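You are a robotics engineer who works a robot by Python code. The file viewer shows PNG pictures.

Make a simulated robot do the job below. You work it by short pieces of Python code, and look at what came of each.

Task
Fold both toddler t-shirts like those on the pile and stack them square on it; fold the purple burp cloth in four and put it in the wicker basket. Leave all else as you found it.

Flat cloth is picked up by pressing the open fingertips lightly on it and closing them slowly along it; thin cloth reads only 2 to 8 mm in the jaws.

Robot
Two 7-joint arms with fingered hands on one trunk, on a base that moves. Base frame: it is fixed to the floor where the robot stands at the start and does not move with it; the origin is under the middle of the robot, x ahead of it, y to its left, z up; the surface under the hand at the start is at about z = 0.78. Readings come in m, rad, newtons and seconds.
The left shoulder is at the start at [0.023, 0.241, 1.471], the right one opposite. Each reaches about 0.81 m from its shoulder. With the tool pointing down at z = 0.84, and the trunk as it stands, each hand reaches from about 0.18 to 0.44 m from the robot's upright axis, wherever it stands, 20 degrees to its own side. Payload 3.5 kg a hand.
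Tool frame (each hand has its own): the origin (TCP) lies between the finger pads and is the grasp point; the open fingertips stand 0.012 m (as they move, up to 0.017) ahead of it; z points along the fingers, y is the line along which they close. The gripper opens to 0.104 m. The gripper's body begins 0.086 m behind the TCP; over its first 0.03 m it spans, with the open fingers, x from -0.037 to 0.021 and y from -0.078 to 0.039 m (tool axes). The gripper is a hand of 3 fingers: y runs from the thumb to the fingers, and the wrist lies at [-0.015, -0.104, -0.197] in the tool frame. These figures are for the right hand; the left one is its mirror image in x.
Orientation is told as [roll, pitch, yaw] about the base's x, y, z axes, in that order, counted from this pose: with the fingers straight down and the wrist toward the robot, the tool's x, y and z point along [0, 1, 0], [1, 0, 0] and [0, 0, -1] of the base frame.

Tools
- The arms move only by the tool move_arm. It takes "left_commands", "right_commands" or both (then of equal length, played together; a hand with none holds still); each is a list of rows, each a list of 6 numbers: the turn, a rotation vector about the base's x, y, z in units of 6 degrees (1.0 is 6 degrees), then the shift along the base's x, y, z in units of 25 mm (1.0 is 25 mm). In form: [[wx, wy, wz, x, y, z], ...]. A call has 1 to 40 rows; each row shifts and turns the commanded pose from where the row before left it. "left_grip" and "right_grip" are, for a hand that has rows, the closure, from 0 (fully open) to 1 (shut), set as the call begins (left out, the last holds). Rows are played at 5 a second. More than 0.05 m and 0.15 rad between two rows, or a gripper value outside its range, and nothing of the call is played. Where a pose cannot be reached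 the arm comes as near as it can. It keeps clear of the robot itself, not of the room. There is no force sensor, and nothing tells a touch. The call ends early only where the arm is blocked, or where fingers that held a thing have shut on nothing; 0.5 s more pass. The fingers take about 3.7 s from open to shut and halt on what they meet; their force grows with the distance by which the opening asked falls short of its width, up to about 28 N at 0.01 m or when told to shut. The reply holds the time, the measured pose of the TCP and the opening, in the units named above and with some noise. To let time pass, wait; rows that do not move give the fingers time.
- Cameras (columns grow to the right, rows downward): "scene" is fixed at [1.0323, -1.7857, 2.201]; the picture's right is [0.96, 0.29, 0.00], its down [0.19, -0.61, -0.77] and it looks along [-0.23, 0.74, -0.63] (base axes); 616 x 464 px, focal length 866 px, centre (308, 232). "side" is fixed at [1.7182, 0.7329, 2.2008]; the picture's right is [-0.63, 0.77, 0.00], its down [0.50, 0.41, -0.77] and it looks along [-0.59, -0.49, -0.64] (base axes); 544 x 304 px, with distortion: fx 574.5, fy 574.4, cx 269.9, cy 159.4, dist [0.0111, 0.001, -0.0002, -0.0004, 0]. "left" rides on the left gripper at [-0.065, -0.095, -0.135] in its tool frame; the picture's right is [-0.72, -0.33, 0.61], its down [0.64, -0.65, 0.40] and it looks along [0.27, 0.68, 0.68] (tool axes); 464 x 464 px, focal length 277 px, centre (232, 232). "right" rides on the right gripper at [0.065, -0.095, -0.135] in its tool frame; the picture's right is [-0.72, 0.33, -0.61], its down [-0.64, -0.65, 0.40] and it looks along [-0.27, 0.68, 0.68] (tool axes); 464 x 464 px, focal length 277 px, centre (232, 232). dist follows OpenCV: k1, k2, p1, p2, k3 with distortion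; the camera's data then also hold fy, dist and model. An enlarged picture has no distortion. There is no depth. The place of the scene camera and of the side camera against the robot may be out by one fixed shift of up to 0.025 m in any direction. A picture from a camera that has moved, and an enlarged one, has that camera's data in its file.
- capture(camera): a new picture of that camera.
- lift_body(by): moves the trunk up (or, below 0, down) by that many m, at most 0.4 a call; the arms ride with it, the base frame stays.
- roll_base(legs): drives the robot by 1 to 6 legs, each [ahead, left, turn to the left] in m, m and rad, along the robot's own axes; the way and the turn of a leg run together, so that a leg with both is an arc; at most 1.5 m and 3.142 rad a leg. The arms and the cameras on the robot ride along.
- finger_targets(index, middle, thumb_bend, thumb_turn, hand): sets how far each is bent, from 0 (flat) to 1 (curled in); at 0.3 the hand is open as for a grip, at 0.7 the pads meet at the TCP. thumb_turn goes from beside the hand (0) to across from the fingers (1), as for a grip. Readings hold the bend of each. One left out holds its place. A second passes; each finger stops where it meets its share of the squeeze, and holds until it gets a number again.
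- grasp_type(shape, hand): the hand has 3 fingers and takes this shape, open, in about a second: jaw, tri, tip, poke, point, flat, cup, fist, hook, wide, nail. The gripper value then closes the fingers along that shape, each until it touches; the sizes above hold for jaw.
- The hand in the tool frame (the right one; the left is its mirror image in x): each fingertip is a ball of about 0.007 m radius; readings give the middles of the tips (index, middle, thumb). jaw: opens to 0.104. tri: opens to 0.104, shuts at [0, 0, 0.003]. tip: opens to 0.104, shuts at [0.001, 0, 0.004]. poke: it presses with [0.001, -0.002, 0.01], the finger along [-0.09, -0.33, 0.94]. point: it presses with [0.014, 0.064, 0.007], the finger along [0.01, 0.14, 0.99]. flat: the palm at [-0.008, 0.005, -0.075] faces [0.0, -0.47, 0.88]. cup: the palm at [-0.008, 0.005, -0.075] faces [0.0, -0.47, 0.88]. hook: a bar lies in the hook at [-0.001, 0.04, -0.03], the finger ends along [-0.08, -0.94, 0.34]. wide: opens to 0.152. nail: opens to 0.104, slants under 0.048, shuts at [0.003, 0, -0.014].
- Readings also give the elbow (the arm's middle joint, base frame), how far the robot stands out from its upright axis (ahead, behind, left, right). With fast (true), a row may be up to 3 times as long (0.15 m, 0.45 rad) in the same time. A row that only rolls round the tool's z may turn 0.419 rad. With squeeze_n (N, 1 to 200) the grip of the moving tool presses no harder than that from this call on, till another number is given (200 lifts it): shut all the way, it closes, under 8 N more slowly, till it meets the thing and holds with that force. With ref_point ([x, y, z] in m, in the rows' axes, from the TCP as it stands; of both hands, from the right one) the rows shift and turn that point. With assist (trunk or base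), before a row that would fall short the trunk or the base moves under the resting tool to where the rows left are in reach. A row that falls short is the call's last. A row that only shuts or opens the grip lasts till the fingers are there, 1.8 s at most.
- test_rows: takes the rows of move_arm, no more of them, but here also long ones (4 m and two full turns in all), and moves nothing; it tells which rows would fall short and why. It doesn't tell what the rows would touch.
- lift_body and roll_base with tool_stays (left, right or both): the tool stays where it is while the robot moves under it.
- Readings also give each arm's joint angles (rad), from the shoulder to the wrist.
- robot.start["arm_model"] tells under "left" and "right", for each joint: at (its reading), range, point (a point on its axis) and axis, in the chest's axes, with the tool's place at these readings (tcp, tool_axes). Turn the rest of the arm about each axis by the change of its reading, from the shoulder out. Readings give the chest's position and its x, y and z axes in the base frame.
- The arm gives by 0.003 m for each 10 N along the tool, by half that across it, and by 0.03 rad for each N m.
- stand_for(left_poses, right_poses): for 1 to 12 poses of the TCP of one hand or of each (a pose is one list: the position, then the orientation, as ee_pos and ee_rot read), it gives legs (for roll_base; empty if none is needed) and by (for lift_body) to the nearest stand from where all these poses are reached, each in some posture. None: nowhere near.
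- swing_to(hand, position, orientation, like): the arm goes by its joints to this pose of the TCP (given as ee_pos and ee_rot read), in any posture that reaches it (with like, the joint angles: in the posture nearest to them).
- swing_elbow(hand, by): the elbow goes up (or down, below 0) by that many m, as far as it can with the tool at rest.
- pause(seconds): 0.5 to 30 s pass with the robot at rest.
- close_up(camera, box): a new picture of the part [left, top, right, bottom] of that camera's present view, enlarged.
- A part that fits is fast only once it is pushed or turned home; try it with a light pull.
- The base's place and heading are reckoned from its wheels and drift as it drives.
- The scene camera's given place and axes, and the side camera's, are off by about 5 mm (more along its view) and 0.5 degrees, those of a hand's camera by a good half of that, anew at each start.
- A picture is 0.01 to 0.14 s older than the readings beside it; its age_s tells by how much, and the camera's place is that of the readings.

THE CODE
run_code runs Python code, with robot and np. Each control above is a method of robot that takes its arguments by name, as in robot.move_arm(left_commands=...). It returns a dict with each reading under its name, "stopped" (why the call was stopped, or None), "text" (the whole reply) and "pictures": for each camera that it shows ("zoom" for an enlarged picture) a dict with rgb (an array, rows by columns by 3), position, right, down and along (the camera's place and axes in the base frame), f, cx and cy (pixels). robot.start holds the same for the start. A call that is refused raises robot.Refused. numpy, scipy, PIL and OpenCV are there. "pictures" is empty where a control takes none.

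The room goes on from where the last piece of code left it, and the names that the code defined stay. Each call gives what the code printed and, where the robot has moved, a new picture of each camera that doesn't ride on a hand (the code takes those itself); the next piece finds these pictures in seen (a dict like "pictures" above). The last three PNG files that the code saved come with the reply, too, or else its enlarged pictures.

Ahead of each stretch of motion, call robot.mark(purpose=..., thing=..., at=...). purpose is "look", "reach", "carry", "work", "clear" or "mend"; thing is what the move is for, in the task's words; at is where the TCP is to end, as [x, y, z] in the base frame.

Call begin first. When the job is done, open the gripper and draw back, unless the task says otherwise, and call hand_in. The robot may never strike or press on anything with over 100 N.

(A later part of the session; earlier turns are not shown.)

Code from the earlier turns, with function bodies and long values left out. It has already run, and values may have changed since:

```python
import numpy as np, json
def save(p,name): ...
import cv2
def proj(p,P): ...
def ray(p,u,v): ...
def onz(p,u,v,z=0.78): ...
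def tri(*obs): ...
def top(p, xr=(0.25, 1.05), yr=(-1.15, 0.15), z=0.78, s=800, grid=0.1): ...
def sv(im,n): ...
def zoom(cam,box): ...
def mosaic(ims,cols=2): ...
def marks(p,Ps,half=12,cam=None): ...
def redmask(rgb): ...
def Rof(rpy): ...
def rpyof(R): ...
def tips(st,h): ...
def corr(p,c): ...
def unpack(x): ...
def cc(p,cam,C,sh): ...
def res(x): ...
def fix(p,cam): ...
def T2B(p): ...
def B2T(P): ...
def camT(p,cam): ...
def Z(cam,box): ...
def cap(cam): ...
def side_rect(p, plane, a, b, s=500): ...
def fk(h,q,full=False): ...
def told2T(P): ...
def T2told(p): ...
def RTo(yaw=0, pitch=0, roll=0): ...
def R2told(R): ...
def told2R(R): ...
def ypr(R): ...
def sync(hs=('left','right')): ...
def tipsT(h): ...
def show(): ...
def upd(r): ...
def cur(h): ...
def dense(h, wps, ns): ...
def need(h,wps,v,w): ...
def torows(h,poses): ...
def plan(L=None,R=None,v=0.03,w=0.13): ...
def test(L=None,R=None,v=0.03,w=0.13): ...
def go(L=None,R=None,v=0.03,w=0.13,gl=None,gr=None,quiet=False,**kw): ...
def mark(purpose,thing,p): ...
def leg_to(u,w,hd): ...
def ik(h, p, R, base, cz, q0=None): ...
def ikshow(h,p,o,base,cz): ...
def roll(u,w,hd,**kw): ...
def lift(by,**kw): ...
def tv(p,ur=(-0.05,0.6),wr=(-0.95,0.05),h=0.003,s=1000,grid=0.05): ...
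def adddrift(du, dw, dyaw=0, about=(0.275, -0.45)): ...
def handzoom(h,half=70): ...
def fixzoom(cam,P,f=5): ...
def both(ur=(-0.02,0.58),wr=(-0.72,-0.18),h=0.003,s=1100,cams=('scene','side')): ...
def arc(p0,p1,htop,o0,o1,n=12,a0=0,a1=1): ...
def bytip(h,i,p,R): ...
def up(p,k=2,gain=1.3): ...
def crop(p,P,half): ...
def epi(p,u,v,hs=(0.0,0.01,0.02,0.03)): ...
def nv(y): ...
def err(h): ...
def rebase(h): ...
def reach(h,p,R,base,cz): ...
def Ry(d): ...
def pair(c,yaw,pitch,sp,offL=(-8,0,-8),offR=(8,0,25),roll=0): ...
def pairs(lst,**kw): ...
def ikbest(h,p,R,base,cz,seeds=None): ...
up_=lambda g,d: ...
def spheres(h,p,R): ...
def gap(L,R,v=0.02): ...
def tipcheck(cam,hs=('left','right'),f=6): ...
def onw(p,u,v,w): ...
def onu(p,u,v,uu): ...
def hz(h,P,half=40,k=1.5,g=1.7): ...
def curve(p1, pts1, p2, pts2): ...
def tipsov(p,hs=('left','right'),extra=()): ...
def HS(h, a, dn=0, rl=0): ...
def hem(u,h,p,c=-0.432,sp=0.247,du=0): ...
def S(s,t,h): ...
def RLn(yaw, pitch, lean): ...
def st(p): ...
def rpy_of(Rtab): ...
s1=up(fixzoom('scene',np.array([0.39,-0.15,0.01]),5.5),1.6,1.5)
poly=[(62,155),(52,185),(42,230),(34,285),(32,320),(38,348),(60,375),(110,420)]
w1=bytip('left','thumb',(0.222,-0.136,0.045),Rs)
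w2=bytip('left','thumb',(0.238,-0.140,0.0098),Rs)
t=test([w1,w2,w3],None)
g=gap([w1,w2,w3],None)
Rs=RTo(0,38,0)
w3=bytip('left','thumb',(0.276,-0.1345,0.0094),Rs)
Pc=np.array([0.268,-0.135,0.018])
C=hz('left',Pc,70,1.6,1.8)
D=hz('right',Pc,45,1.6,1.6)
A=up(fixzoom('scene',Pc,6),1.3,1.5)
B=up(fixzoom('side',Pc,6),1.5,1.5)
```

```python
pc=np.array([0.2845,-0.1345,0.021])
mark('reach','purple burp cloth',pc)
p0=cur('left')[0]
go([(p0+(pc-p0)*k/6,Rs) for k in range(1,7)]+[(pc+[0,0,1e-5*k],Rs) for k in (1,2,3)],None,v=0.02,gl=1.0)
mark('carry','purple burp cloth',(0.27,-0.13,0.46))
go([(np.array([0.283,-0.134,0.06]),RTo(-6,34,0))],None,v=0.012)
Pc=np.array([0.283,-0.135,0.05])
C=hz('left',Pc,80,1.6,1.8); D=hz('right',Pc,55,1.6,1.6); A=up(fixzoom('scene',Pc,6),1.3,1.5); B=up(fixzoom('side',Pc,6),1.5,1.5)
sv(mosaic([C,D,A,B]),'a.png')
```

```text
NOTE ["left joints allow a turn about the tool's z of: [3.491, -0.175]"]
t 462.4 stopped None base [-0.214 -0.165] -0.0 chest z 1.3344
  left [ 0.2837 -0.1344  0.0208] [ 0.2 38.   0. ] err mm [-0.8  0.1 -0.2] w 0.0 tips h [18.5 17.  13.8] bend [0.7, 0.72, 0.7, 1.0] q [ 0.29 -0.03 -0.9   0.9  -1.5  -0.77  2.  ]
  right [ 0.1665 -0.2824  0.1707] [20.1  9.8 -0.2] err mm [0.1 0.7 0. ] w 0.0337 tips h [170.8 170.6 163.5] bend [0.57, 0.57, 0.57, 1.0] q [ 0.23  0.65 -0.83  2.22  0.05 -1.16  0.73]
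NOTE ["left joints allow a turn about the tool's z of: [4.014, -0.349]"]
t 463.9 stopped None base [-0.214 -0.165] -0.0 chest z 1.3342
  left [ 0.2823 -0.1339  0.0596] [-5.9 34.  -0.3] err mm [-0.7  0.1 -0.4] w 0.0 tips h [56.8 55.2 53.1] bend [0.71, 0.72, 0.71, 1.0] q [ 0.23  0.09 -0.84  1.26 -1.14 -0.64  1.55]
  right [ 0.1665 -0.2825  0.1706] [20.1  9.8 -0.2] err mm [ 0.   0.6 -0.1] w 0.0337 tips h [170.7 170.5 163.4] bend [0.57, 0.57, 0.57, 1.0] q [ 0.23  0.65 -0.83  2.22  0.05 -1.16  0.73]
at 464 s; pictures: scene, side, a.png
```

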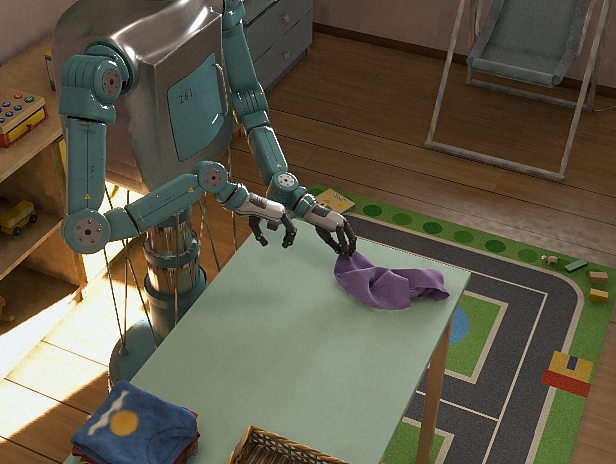

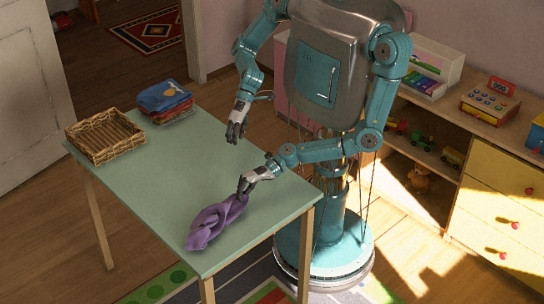

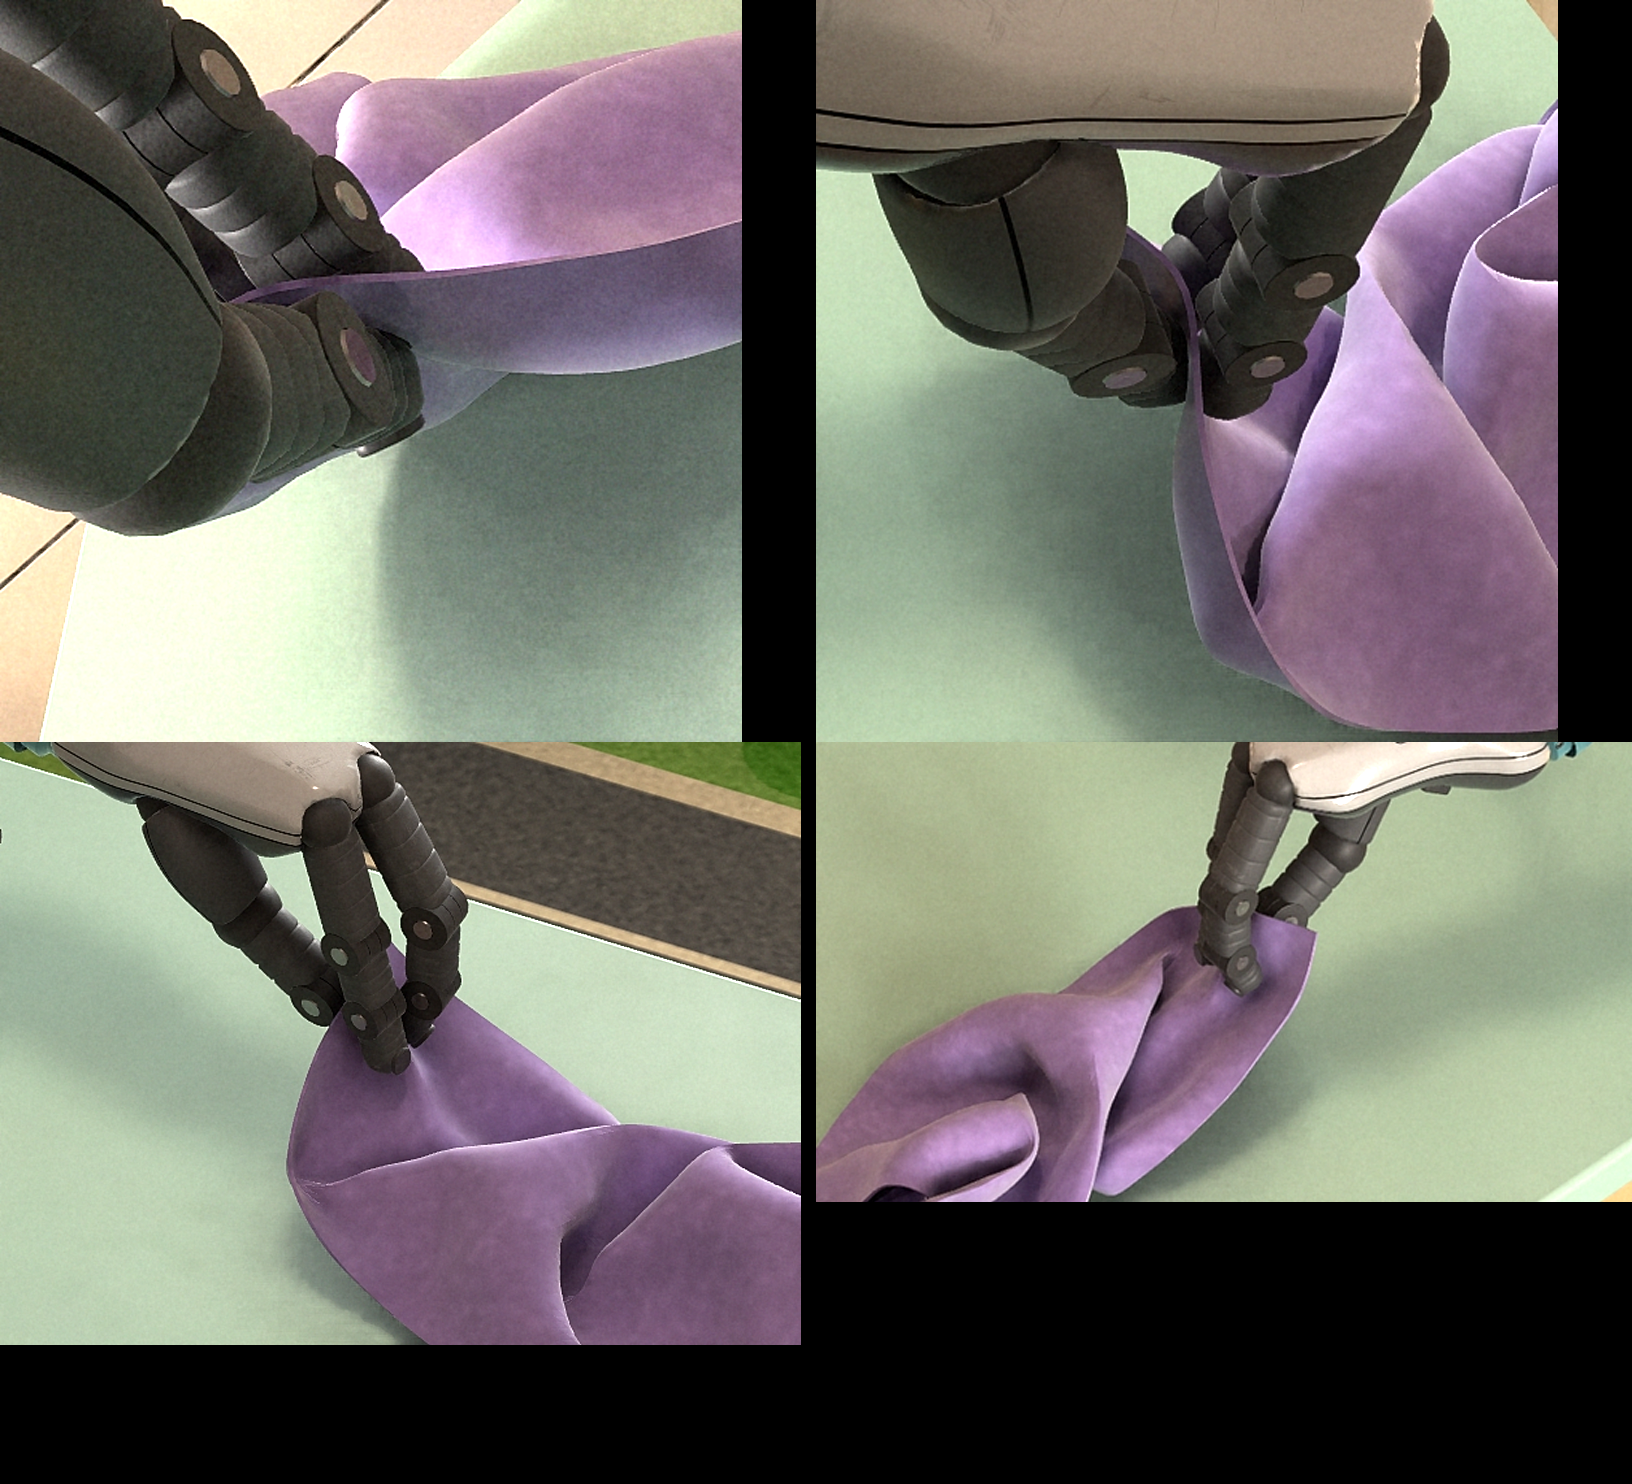

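```python
Lw=[(np.array([0.295,-0.14,0.2]),RTo(-20,28,0)),(np.array([0.29,-0.14,0.35]),RTo(-33,26,0)),(np.array([0.285,-0.14,0.47]),RTo(-40,26,0))]
Rw=[(np.array([0.16,-0.29,0.18]),HS('right',28,60,65)),(np.array([0.155,-0.295,0.19]),HS('right',38,38,30)),(np.array([0.155,-0.295,0.2]),HS('right',45,20,0))]
print(cur('right')[1].round(2),Rw[0][1].round(2))
t=test(Lw,Rw); g=gap(Lw,Rw)
if 'every row' in t['text'] and g>0.008:
    mark('carry','purple burp cloth',Lw[-1][0])
    go(Lw,Rw,v=0.022)
    Pc=np.array([0.285,-0.14,0.25])
    A=up(fixzoom('scene',Pc,2.4),1.5,1.5); B=up(fixzoom('side',Pc,2),1.7,1.5); D=up(cap('right'),1.6,1.6); C=up(cap('left'),1.6,1.6)
    sv(mosaic([A,B,C,D]),'a.png')
```

```text
[[-0.34  0.93  0.16]
 [ 0.94  0.34  0.06]
 [-0.    0.17 -0.99]] [[-0.1   0.89  0.44]
 [ 0.97 -0.    0.23]
 [ 0.21  0.45 -0.87]]
TEST 16 every row is in reach
left fingertips at the last pose, as now bent (base frame): [[0.653, -0.238, 1.246], [0.665, -0.225, 1.245], [0.654, -0.227, 1.244]]
right fingertips at the last pose, as now bent (base frame): [[0.526, -0.383, 0.984], [0.521, -0.386, 0.968], [0.495, -0.346, 0.978]]
min gap 0.081 at row 1 of 23 [0, 7]
NOTE ["left joints allow a turn about the tool's z of: [3.491, -1.047]", "right joints allow a turn about the tool's z of: [1.396, -0.524]"]
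t 468.5 stopped None base [-0.214 -0.165] -0.0 chest z 1.3338
  left [ 0.2844 -0.14    0.47  ] [-40.1  26.1  -0. ] err mm [-0.6 -0.   0. ] w 0.0 tips h [466.5 466.  464.5] bend [0.71, 0.72, 0.71, 1.0] q [ 1.1   0.48 -0.78  2.06  0.79 -1.27  0.5 ]
  right [ 0.1557 -0.2935  0.1995] [-45.1   0.1  70.1] err mm [ 0.7  1.5 -0.5] w 0.0337 tips h [203.7 187.5 197.9] bend [0.57, 0.57, 0.57, 1.0] q [-0.53  0.12 -0.27  2.14 -0.66 -0.31  2.  ]
at 471 s; pictures: scene, side, a.png
```

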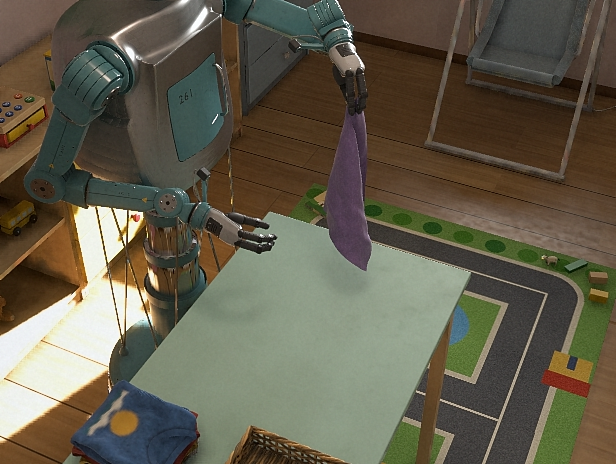

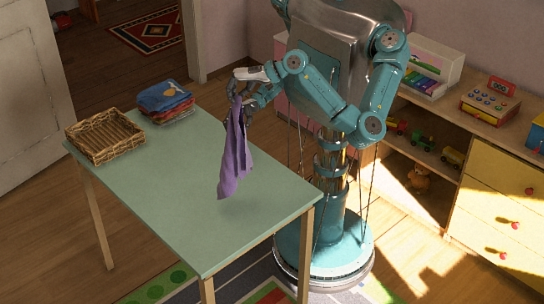

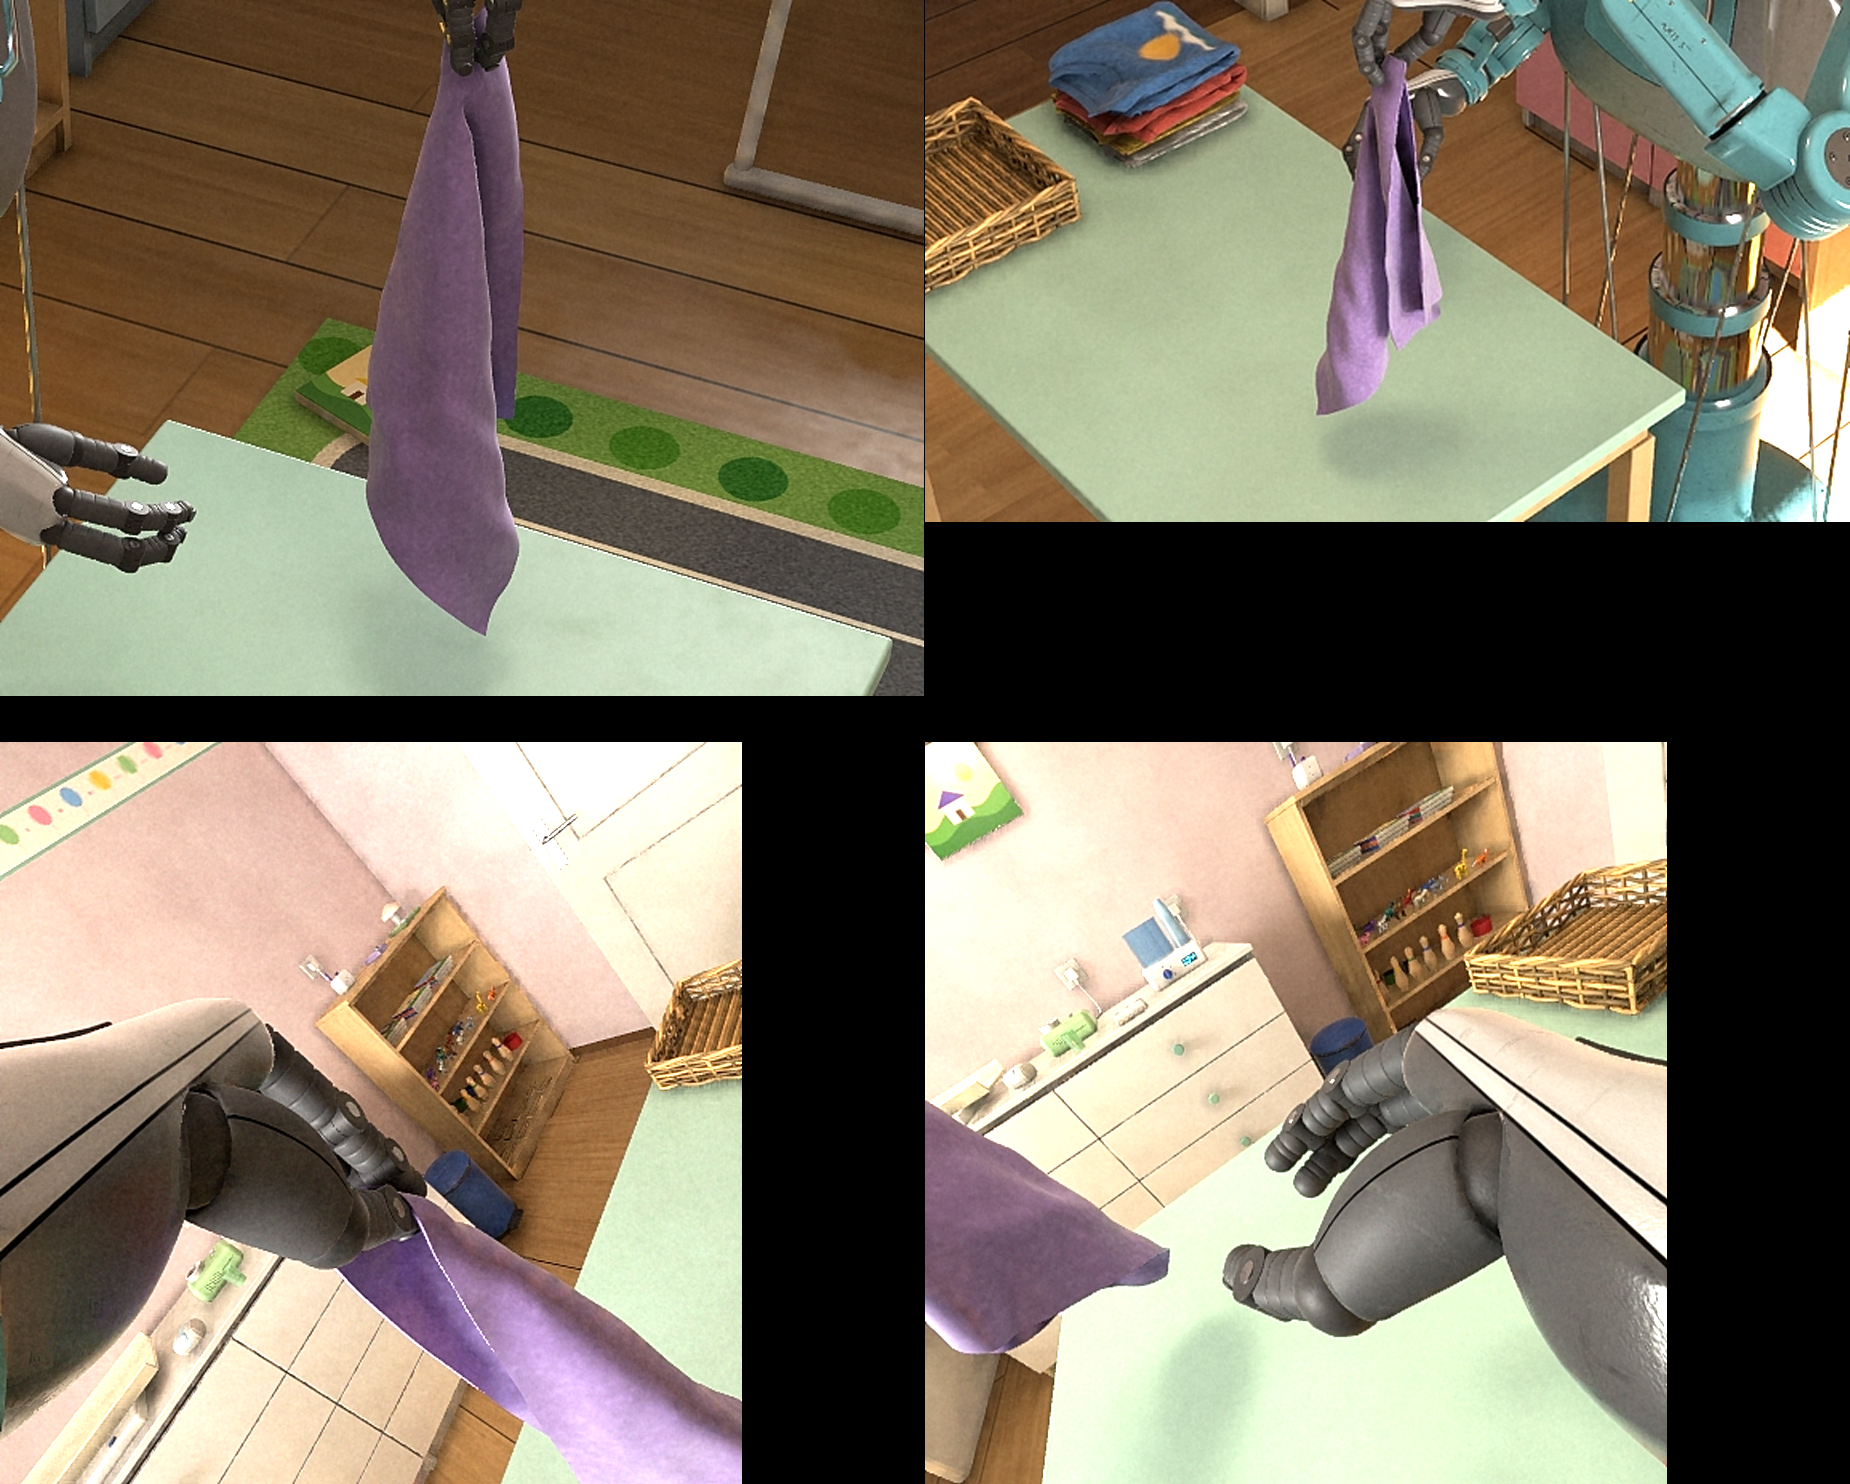

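```python
Pc=np.array([0.28,-0.13,0.19])
A=up(fixzoom('scene',Pc,4),1.4,1.6); B=up(fixzoom('side',Pc,3.5),1.7,1.6); D=hz('right',Pc,110,1.8,1.5); C=hz('left',np.array([0.26,-0.13,0.33]),120,1.8,1.5)
sv(mosaic([A,B,C,D]),'a.png')
print(A['rgb'].shape,B['rgb'].shape,C['rgb'].shape)
```

```text
(650, 862, 3) (522, 925, 3) (835, 835, 3)
at 471 s; pictures: a.png
```

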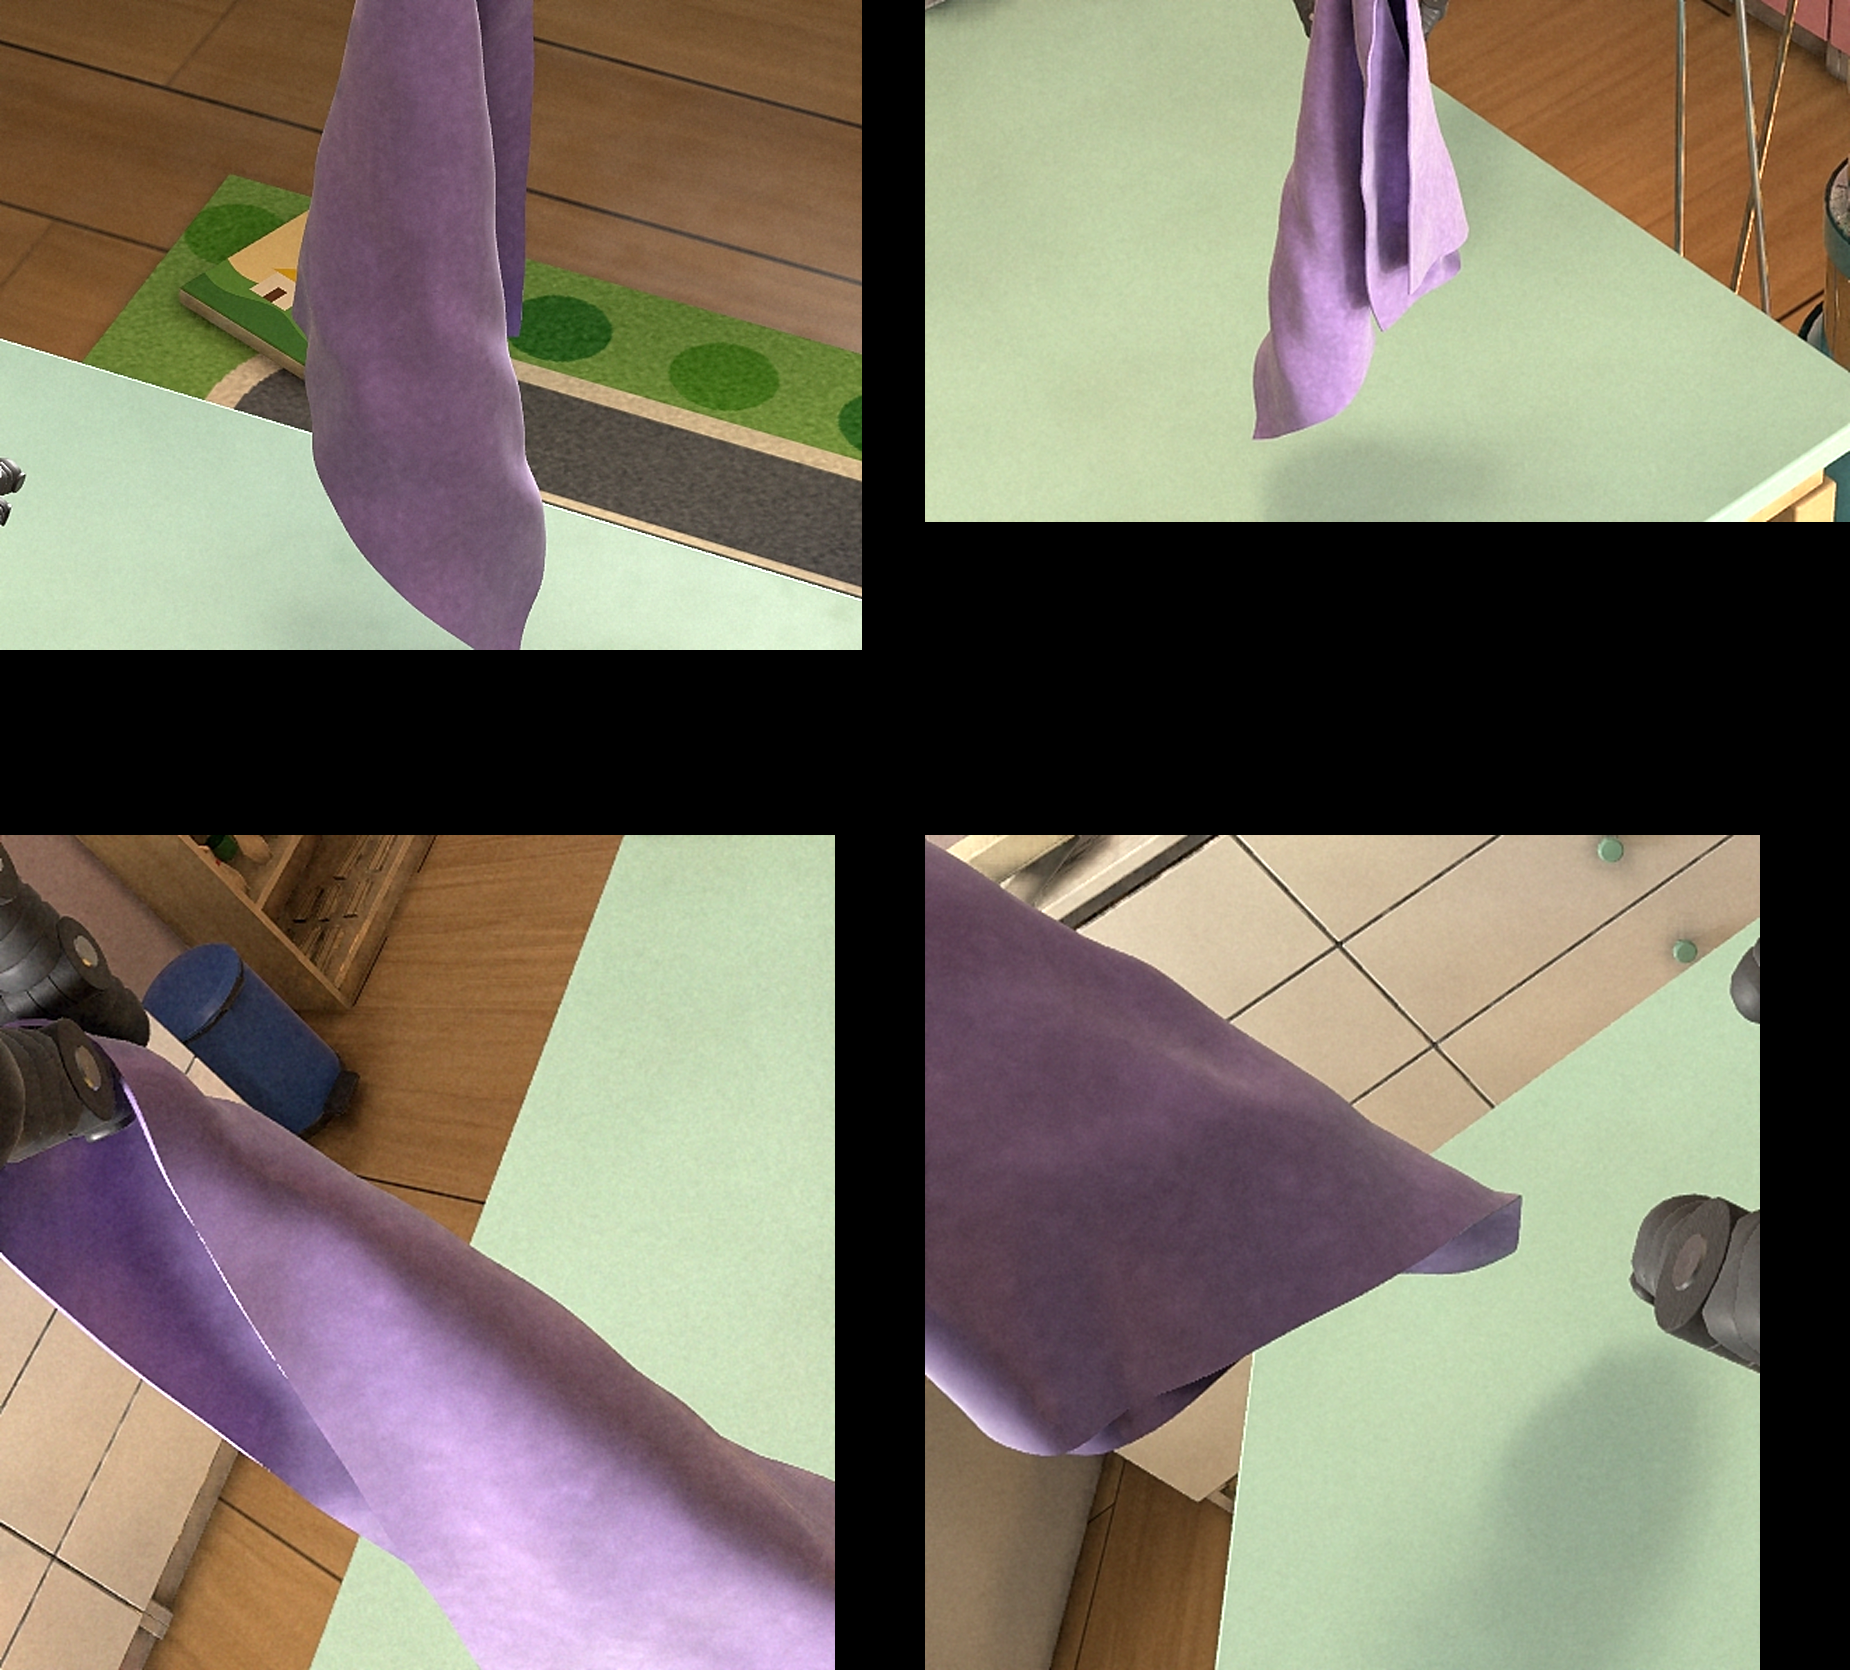

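```python
A2=up(fixzoom('scene',np.array([0.285,-0.14,0.25]),2.4),1.5,1.5)
print('B corner',tri((A,520,336),(B,1382-925,331)))
print('bottom',tri((A2,486,636),(B,1253-925,439)), tri((D,1521-925,1195-835),(B,1253-925,439)))
Cf=up(cap('left'),2,1.5); B2=up(fixzoom('side',np.array([0.28,-0.1,0.21]),6),1.7,1.6)
im=Cf['rgb'].copy()
for hh in (0.17,0.19,0.2,0.21,0.22,0.24):
    P=onz(B,1409-925,294,hh); print(P.round(4), proj(A,P).round(), proj(D,P).round(), proj(Cf,P).round())
    u,v=proj(Cf,P); cv2.circle(im,(int(u),int(v)),3,(0,255,0),1)
Df=up(cap('right'),2,1.5)
sv(mosaic([im,Df,B2]),'a.png')
```

```text
B corner (array([ 0.30793697, -0.10378629,  0.17607429]), [np.float64(0.0005604907018161802), np.float64(0.0005604907018161979)])
bottom (array([ 0.33335671, -0.18602492,  0.0596753 ]), [np.float64(0.006178939233275882), np.float64(0.006178939233275879)]) (array([ 0.35203732, -0.18182394,  0.07424217]), [np.float64(0.009049133995343815), np.float64(0.009049133995343833)])
[ 0.2723 -0.1223  0.17  ] [423. 348.] [196. 503.] [ 934. 1002.]
[ 0.2867 -0.1048  0.19  ] [473. 296.] [ 86. 462.] [ 867. 1006.]
[ 0.2939 -0.0961  0.2   ] [498. 270.] [ 32. 442.] [ 834. 1008.]
[ 0.3011 -0.0874  0.21  ] [523. 244.] [-23. 423.] [ 800. 1010.]
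[ 0.3083 -0.0786  0.22  ] [548. 218.] [-77. 403.] [ 766. 1012.]
[ 0.3227 -0.0612  0.24  ] [598. 165.] [-184.  363.] [ 699. 1017.]
at 471 s; pictures: a.png
```

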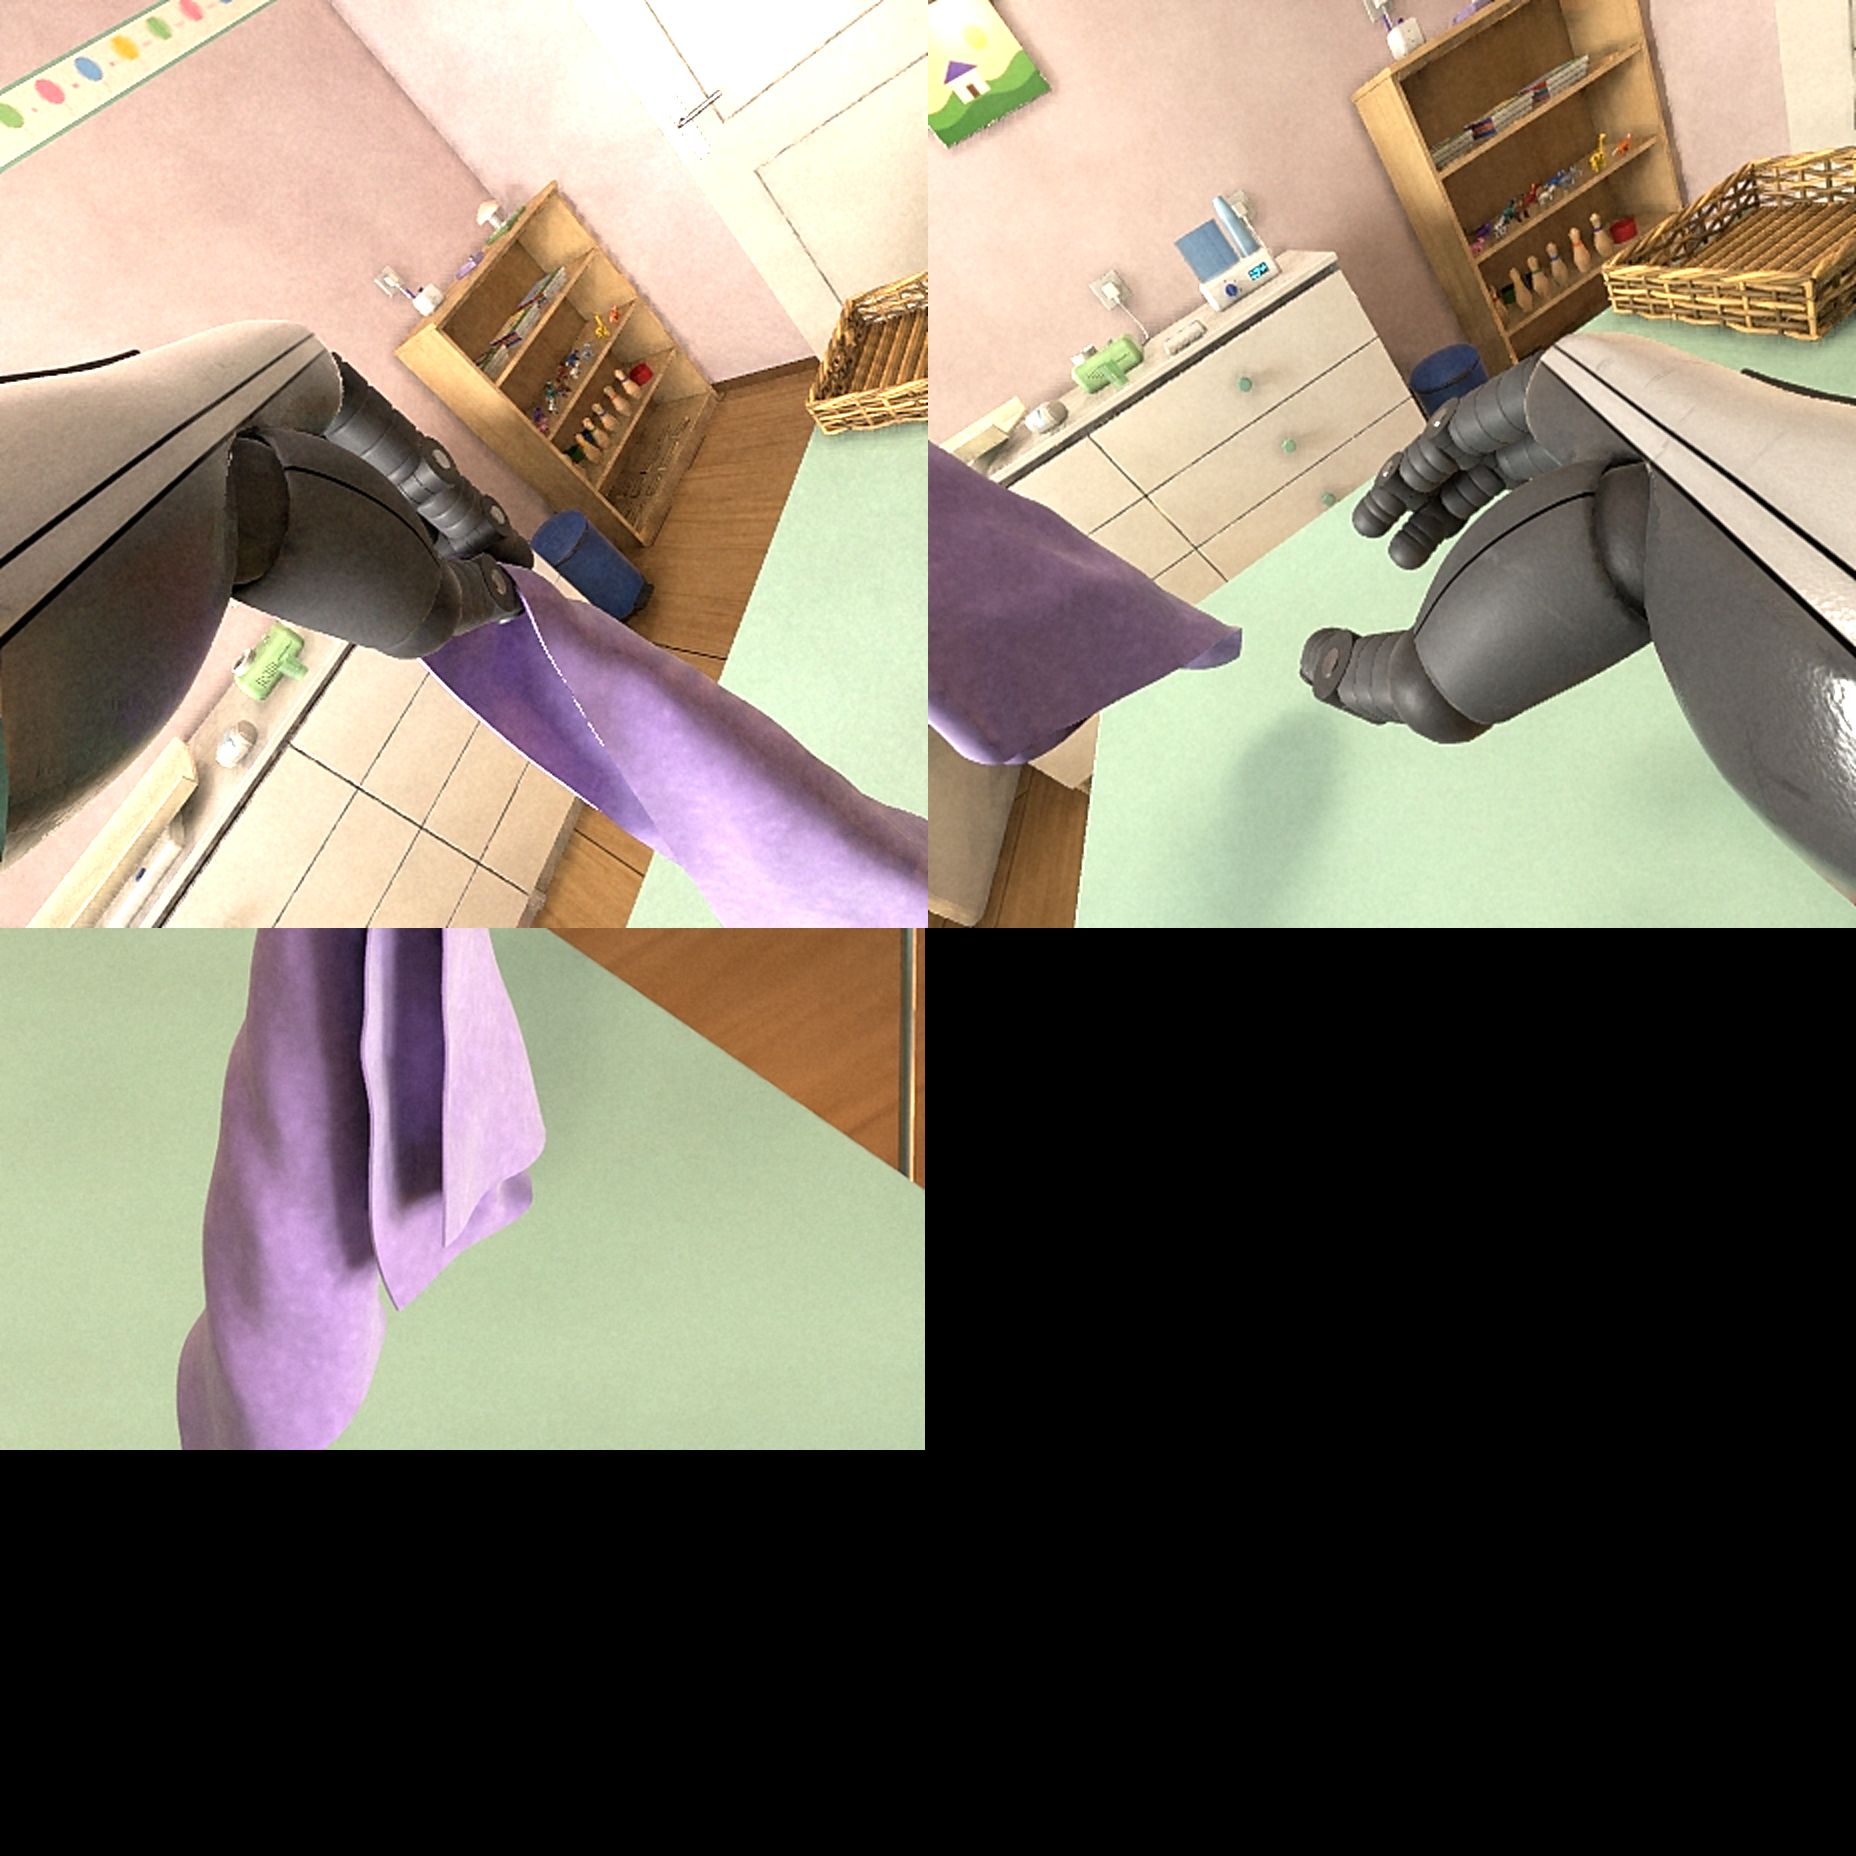

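```python
for j in robot.start['arm_model']['left']['joints'] if 'joints' in robot.start['arm_model']['left'] else robot.start['arm_model']['left'].items(): print(j)
for P,pe in (((0.27,-0.14,0.46),0),((0.27,-0.14,0.46),-20),((0.22,-0.16,0.45),0),((0.22,-0.16,0.45),-20),((0.2,-0.2,0.44),10)):
    p0=cur('left')[0]; P=np.array(P)
    Lw=[(p0+(P-p0)*k/4,RTo(-40-30*k,26+(pe-26)*k/4,0)) for k in (1,2,3,4)]
    print(P,pe); t=test(Lw,None)
```

```text
('at', [0.13526, -0.04276, -0.92014, 1.77238, -0.43354, -1.47917, 0.88488])
('range', [[-1.15192, 2.96706], [-0.40143, 2.56563], [-2.56563, 2.56563], [0.03491, 2.51327], [-2.86234, 2.86234], [-2.00713, 2.00713], [-3.00197, 3.00197]])
('point', [[0.02, 0.1735, 0.0], [0.02, 0.2405, 0.0], [0.0322, 0.2366, -0.0896], [0.0778, 0.2048, -0.2953], [0.1346, 0.1304, -0.2947], [0.2399, -0.0154, -0.2358], [0.2734, -0.0154, -0.2794]])
('axis', [[0.0, -1.0, 0.0], [0.9909, 0.0, 0.1349], [-0.1348, 0.0428, 0.99], [-0.7919, -0.6052, -0.0816], [-0.5566, 0.7703, -0.3114], [-0.613, -0.6337, -0.4718], [-0.6094, -0.0009, 0.7929]])
('slides', [False, False, False, False, False, False, False])
('tcp', [0.3462, -0.0304, -0.432])
('tool_axes', [[-0.0008, 1.0, 0.0005], [1.0, 0.0008, 0.0095], [0.0095, 0.0005, -1.0]])
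[ 0.27 -0.14  0.46] 0
TEST 20 left hand would fall short: row 19, 20 (row 19: joint 5, 6 at its end (1 is at the shoulder); short by 0.001 m and 0.052 rad; no clear posture reaches the last pose from here; it does with the base 0.1 m ahead and 0.0 to the left; it does with the tool turned by [0.105, -0.506, 0.0] rad about the base axes; with assist the robot looks for a place from which the rows are in reach)
left fingertips at the last pose, as now bent (base frame): [[0.64, -0.224, 1.236], [0.645, -0.24, 1.235], [0.65, -0.23, 1.236]]
[ 0.27 -0.14  0.46] -20
TEST 20 every row is in reach
left fingertips at the last pose, as now bent (base frame): [[0.641, -0.224, 1.236], [0.646, -0.24, 1.235], [0.65, -0.23, 1.239]]
[ 0.22 -0.16  0.45] 0
TEST 20 every row is in reach
left fingertips at the last pose, as now bent (base frame): [[0.586, -0.236, 1.226], [0.591, -0.252, 1.225], [0.596, -0.242, 1.226]]
[ 0.22 -0.16  0.45] -20
TEST 20 every row is in reach
left fingertips at the last pose, as now bent (base frame): [[0.587, -0.236, 1.226], [0.592, -0.252, 1.225], [0.596, -0.242, 1.229]]
[ 0.2  -0.2   0.44] 10
TEST 20 every row is in reach
left fingertips at the last pose, as now bent (base frame): [[0.562, -0.274, 1.216], [0.566, -0.29, 1.215], [0.571, -0.28, 1.215]]
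at 471 s; pictures: scene, side
```

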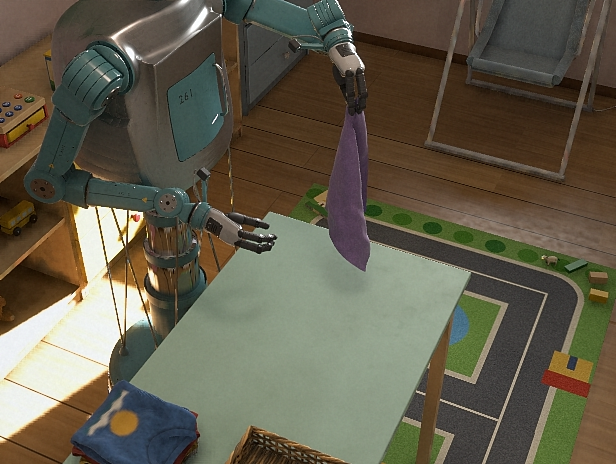

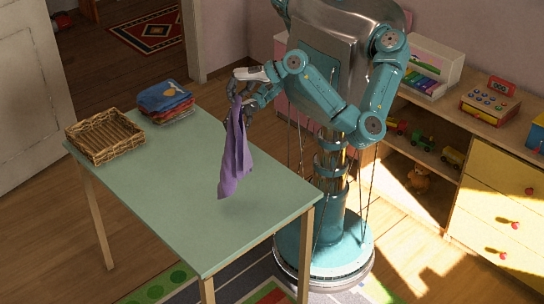

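```python
p0=cur('left')[0]; P=np.array([0.235,-0.125,0.465])
Lw=[(p0+(P-p0)*k/4,RTo(-40-27.5*k,26+(-8-26)*k/4,0)) for k in (1,2,3,4)]
q0=cur('right')[0]; Q=np.array([0.19,-0.29,0.195])
Rw=[(q0+(Q-q0)*k/4,HS('right',45+25*k/4,20-2*k,0)) for k in (1,2,3,4)]
t=test(Lw,Rw); g=gap(Lw,Rw)
if 'every row' in t['text'] and g>0.008:
    mark('work','purple burp cloth',Lw[-1][0])
    go(Lw,Rw,v=0.02,w=0.1)
    Pc=np.array([0.235,-0.15,0.22])
    A=up(fixzoom('scene',Pc,3),1.5,1.6); B=up(fixzoom('side',Pc,2.5),1.7,1.6); D=up(cap('right'),1.8,1.6); C=up(cap('left'),1.8,1.6)
    sv(mosaic([A,B,C,D]),'a.png')
```

```text
TEST 16 every row is in reach
left fingertips at the last pose, as now bent (base frame): [[0.606, -0.204, 1.241], [0.613, -0.219, 1.24], [0.616, -0.208, 1.242]]
right fingertips at the last pose, as now bent (base frame): [[0.566, -0.373, 0.979], [0.564, -0.376, 0.962], [0.522, -0.353, 0.973]]
min gap 0.278 at row 14 of 16 [7, 7]
NOTE ["left joints allow a turn about the tool's z of: [1.222, -4.887]", "right joints allow a turn about the tool's z of: [3.491, -6.283]"]
t 476.8 stopped None base [-0.214 -0.165] -0.0 chest z 1.3342
  left [ 0.2344 -0.1253  0.4651] [-149.7   -7.8   -0.2] err mm [-0.6 -0.3  0.1] w 0.0 tips h [462.  460.7 463.9] bend [0.71, 0.71, 0.71, 1.0] q [ 1.76  0.16 -1.38  1.06  2.12 -1.86 -1.55]
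  right [ 0.1917 -0.289   0.1951] [-20.1   0.1  77.7] err mm [1.7 1.  0.1] w 0.0337 tips h [200.  183.2 193.9] bend [0.57, 0.57, 0.57, 1.0] q [-0.18  0.6  -0.45  1.87 -0.51  0.02  2.36]
at 479 s; pictures: scene, side, a.png
```

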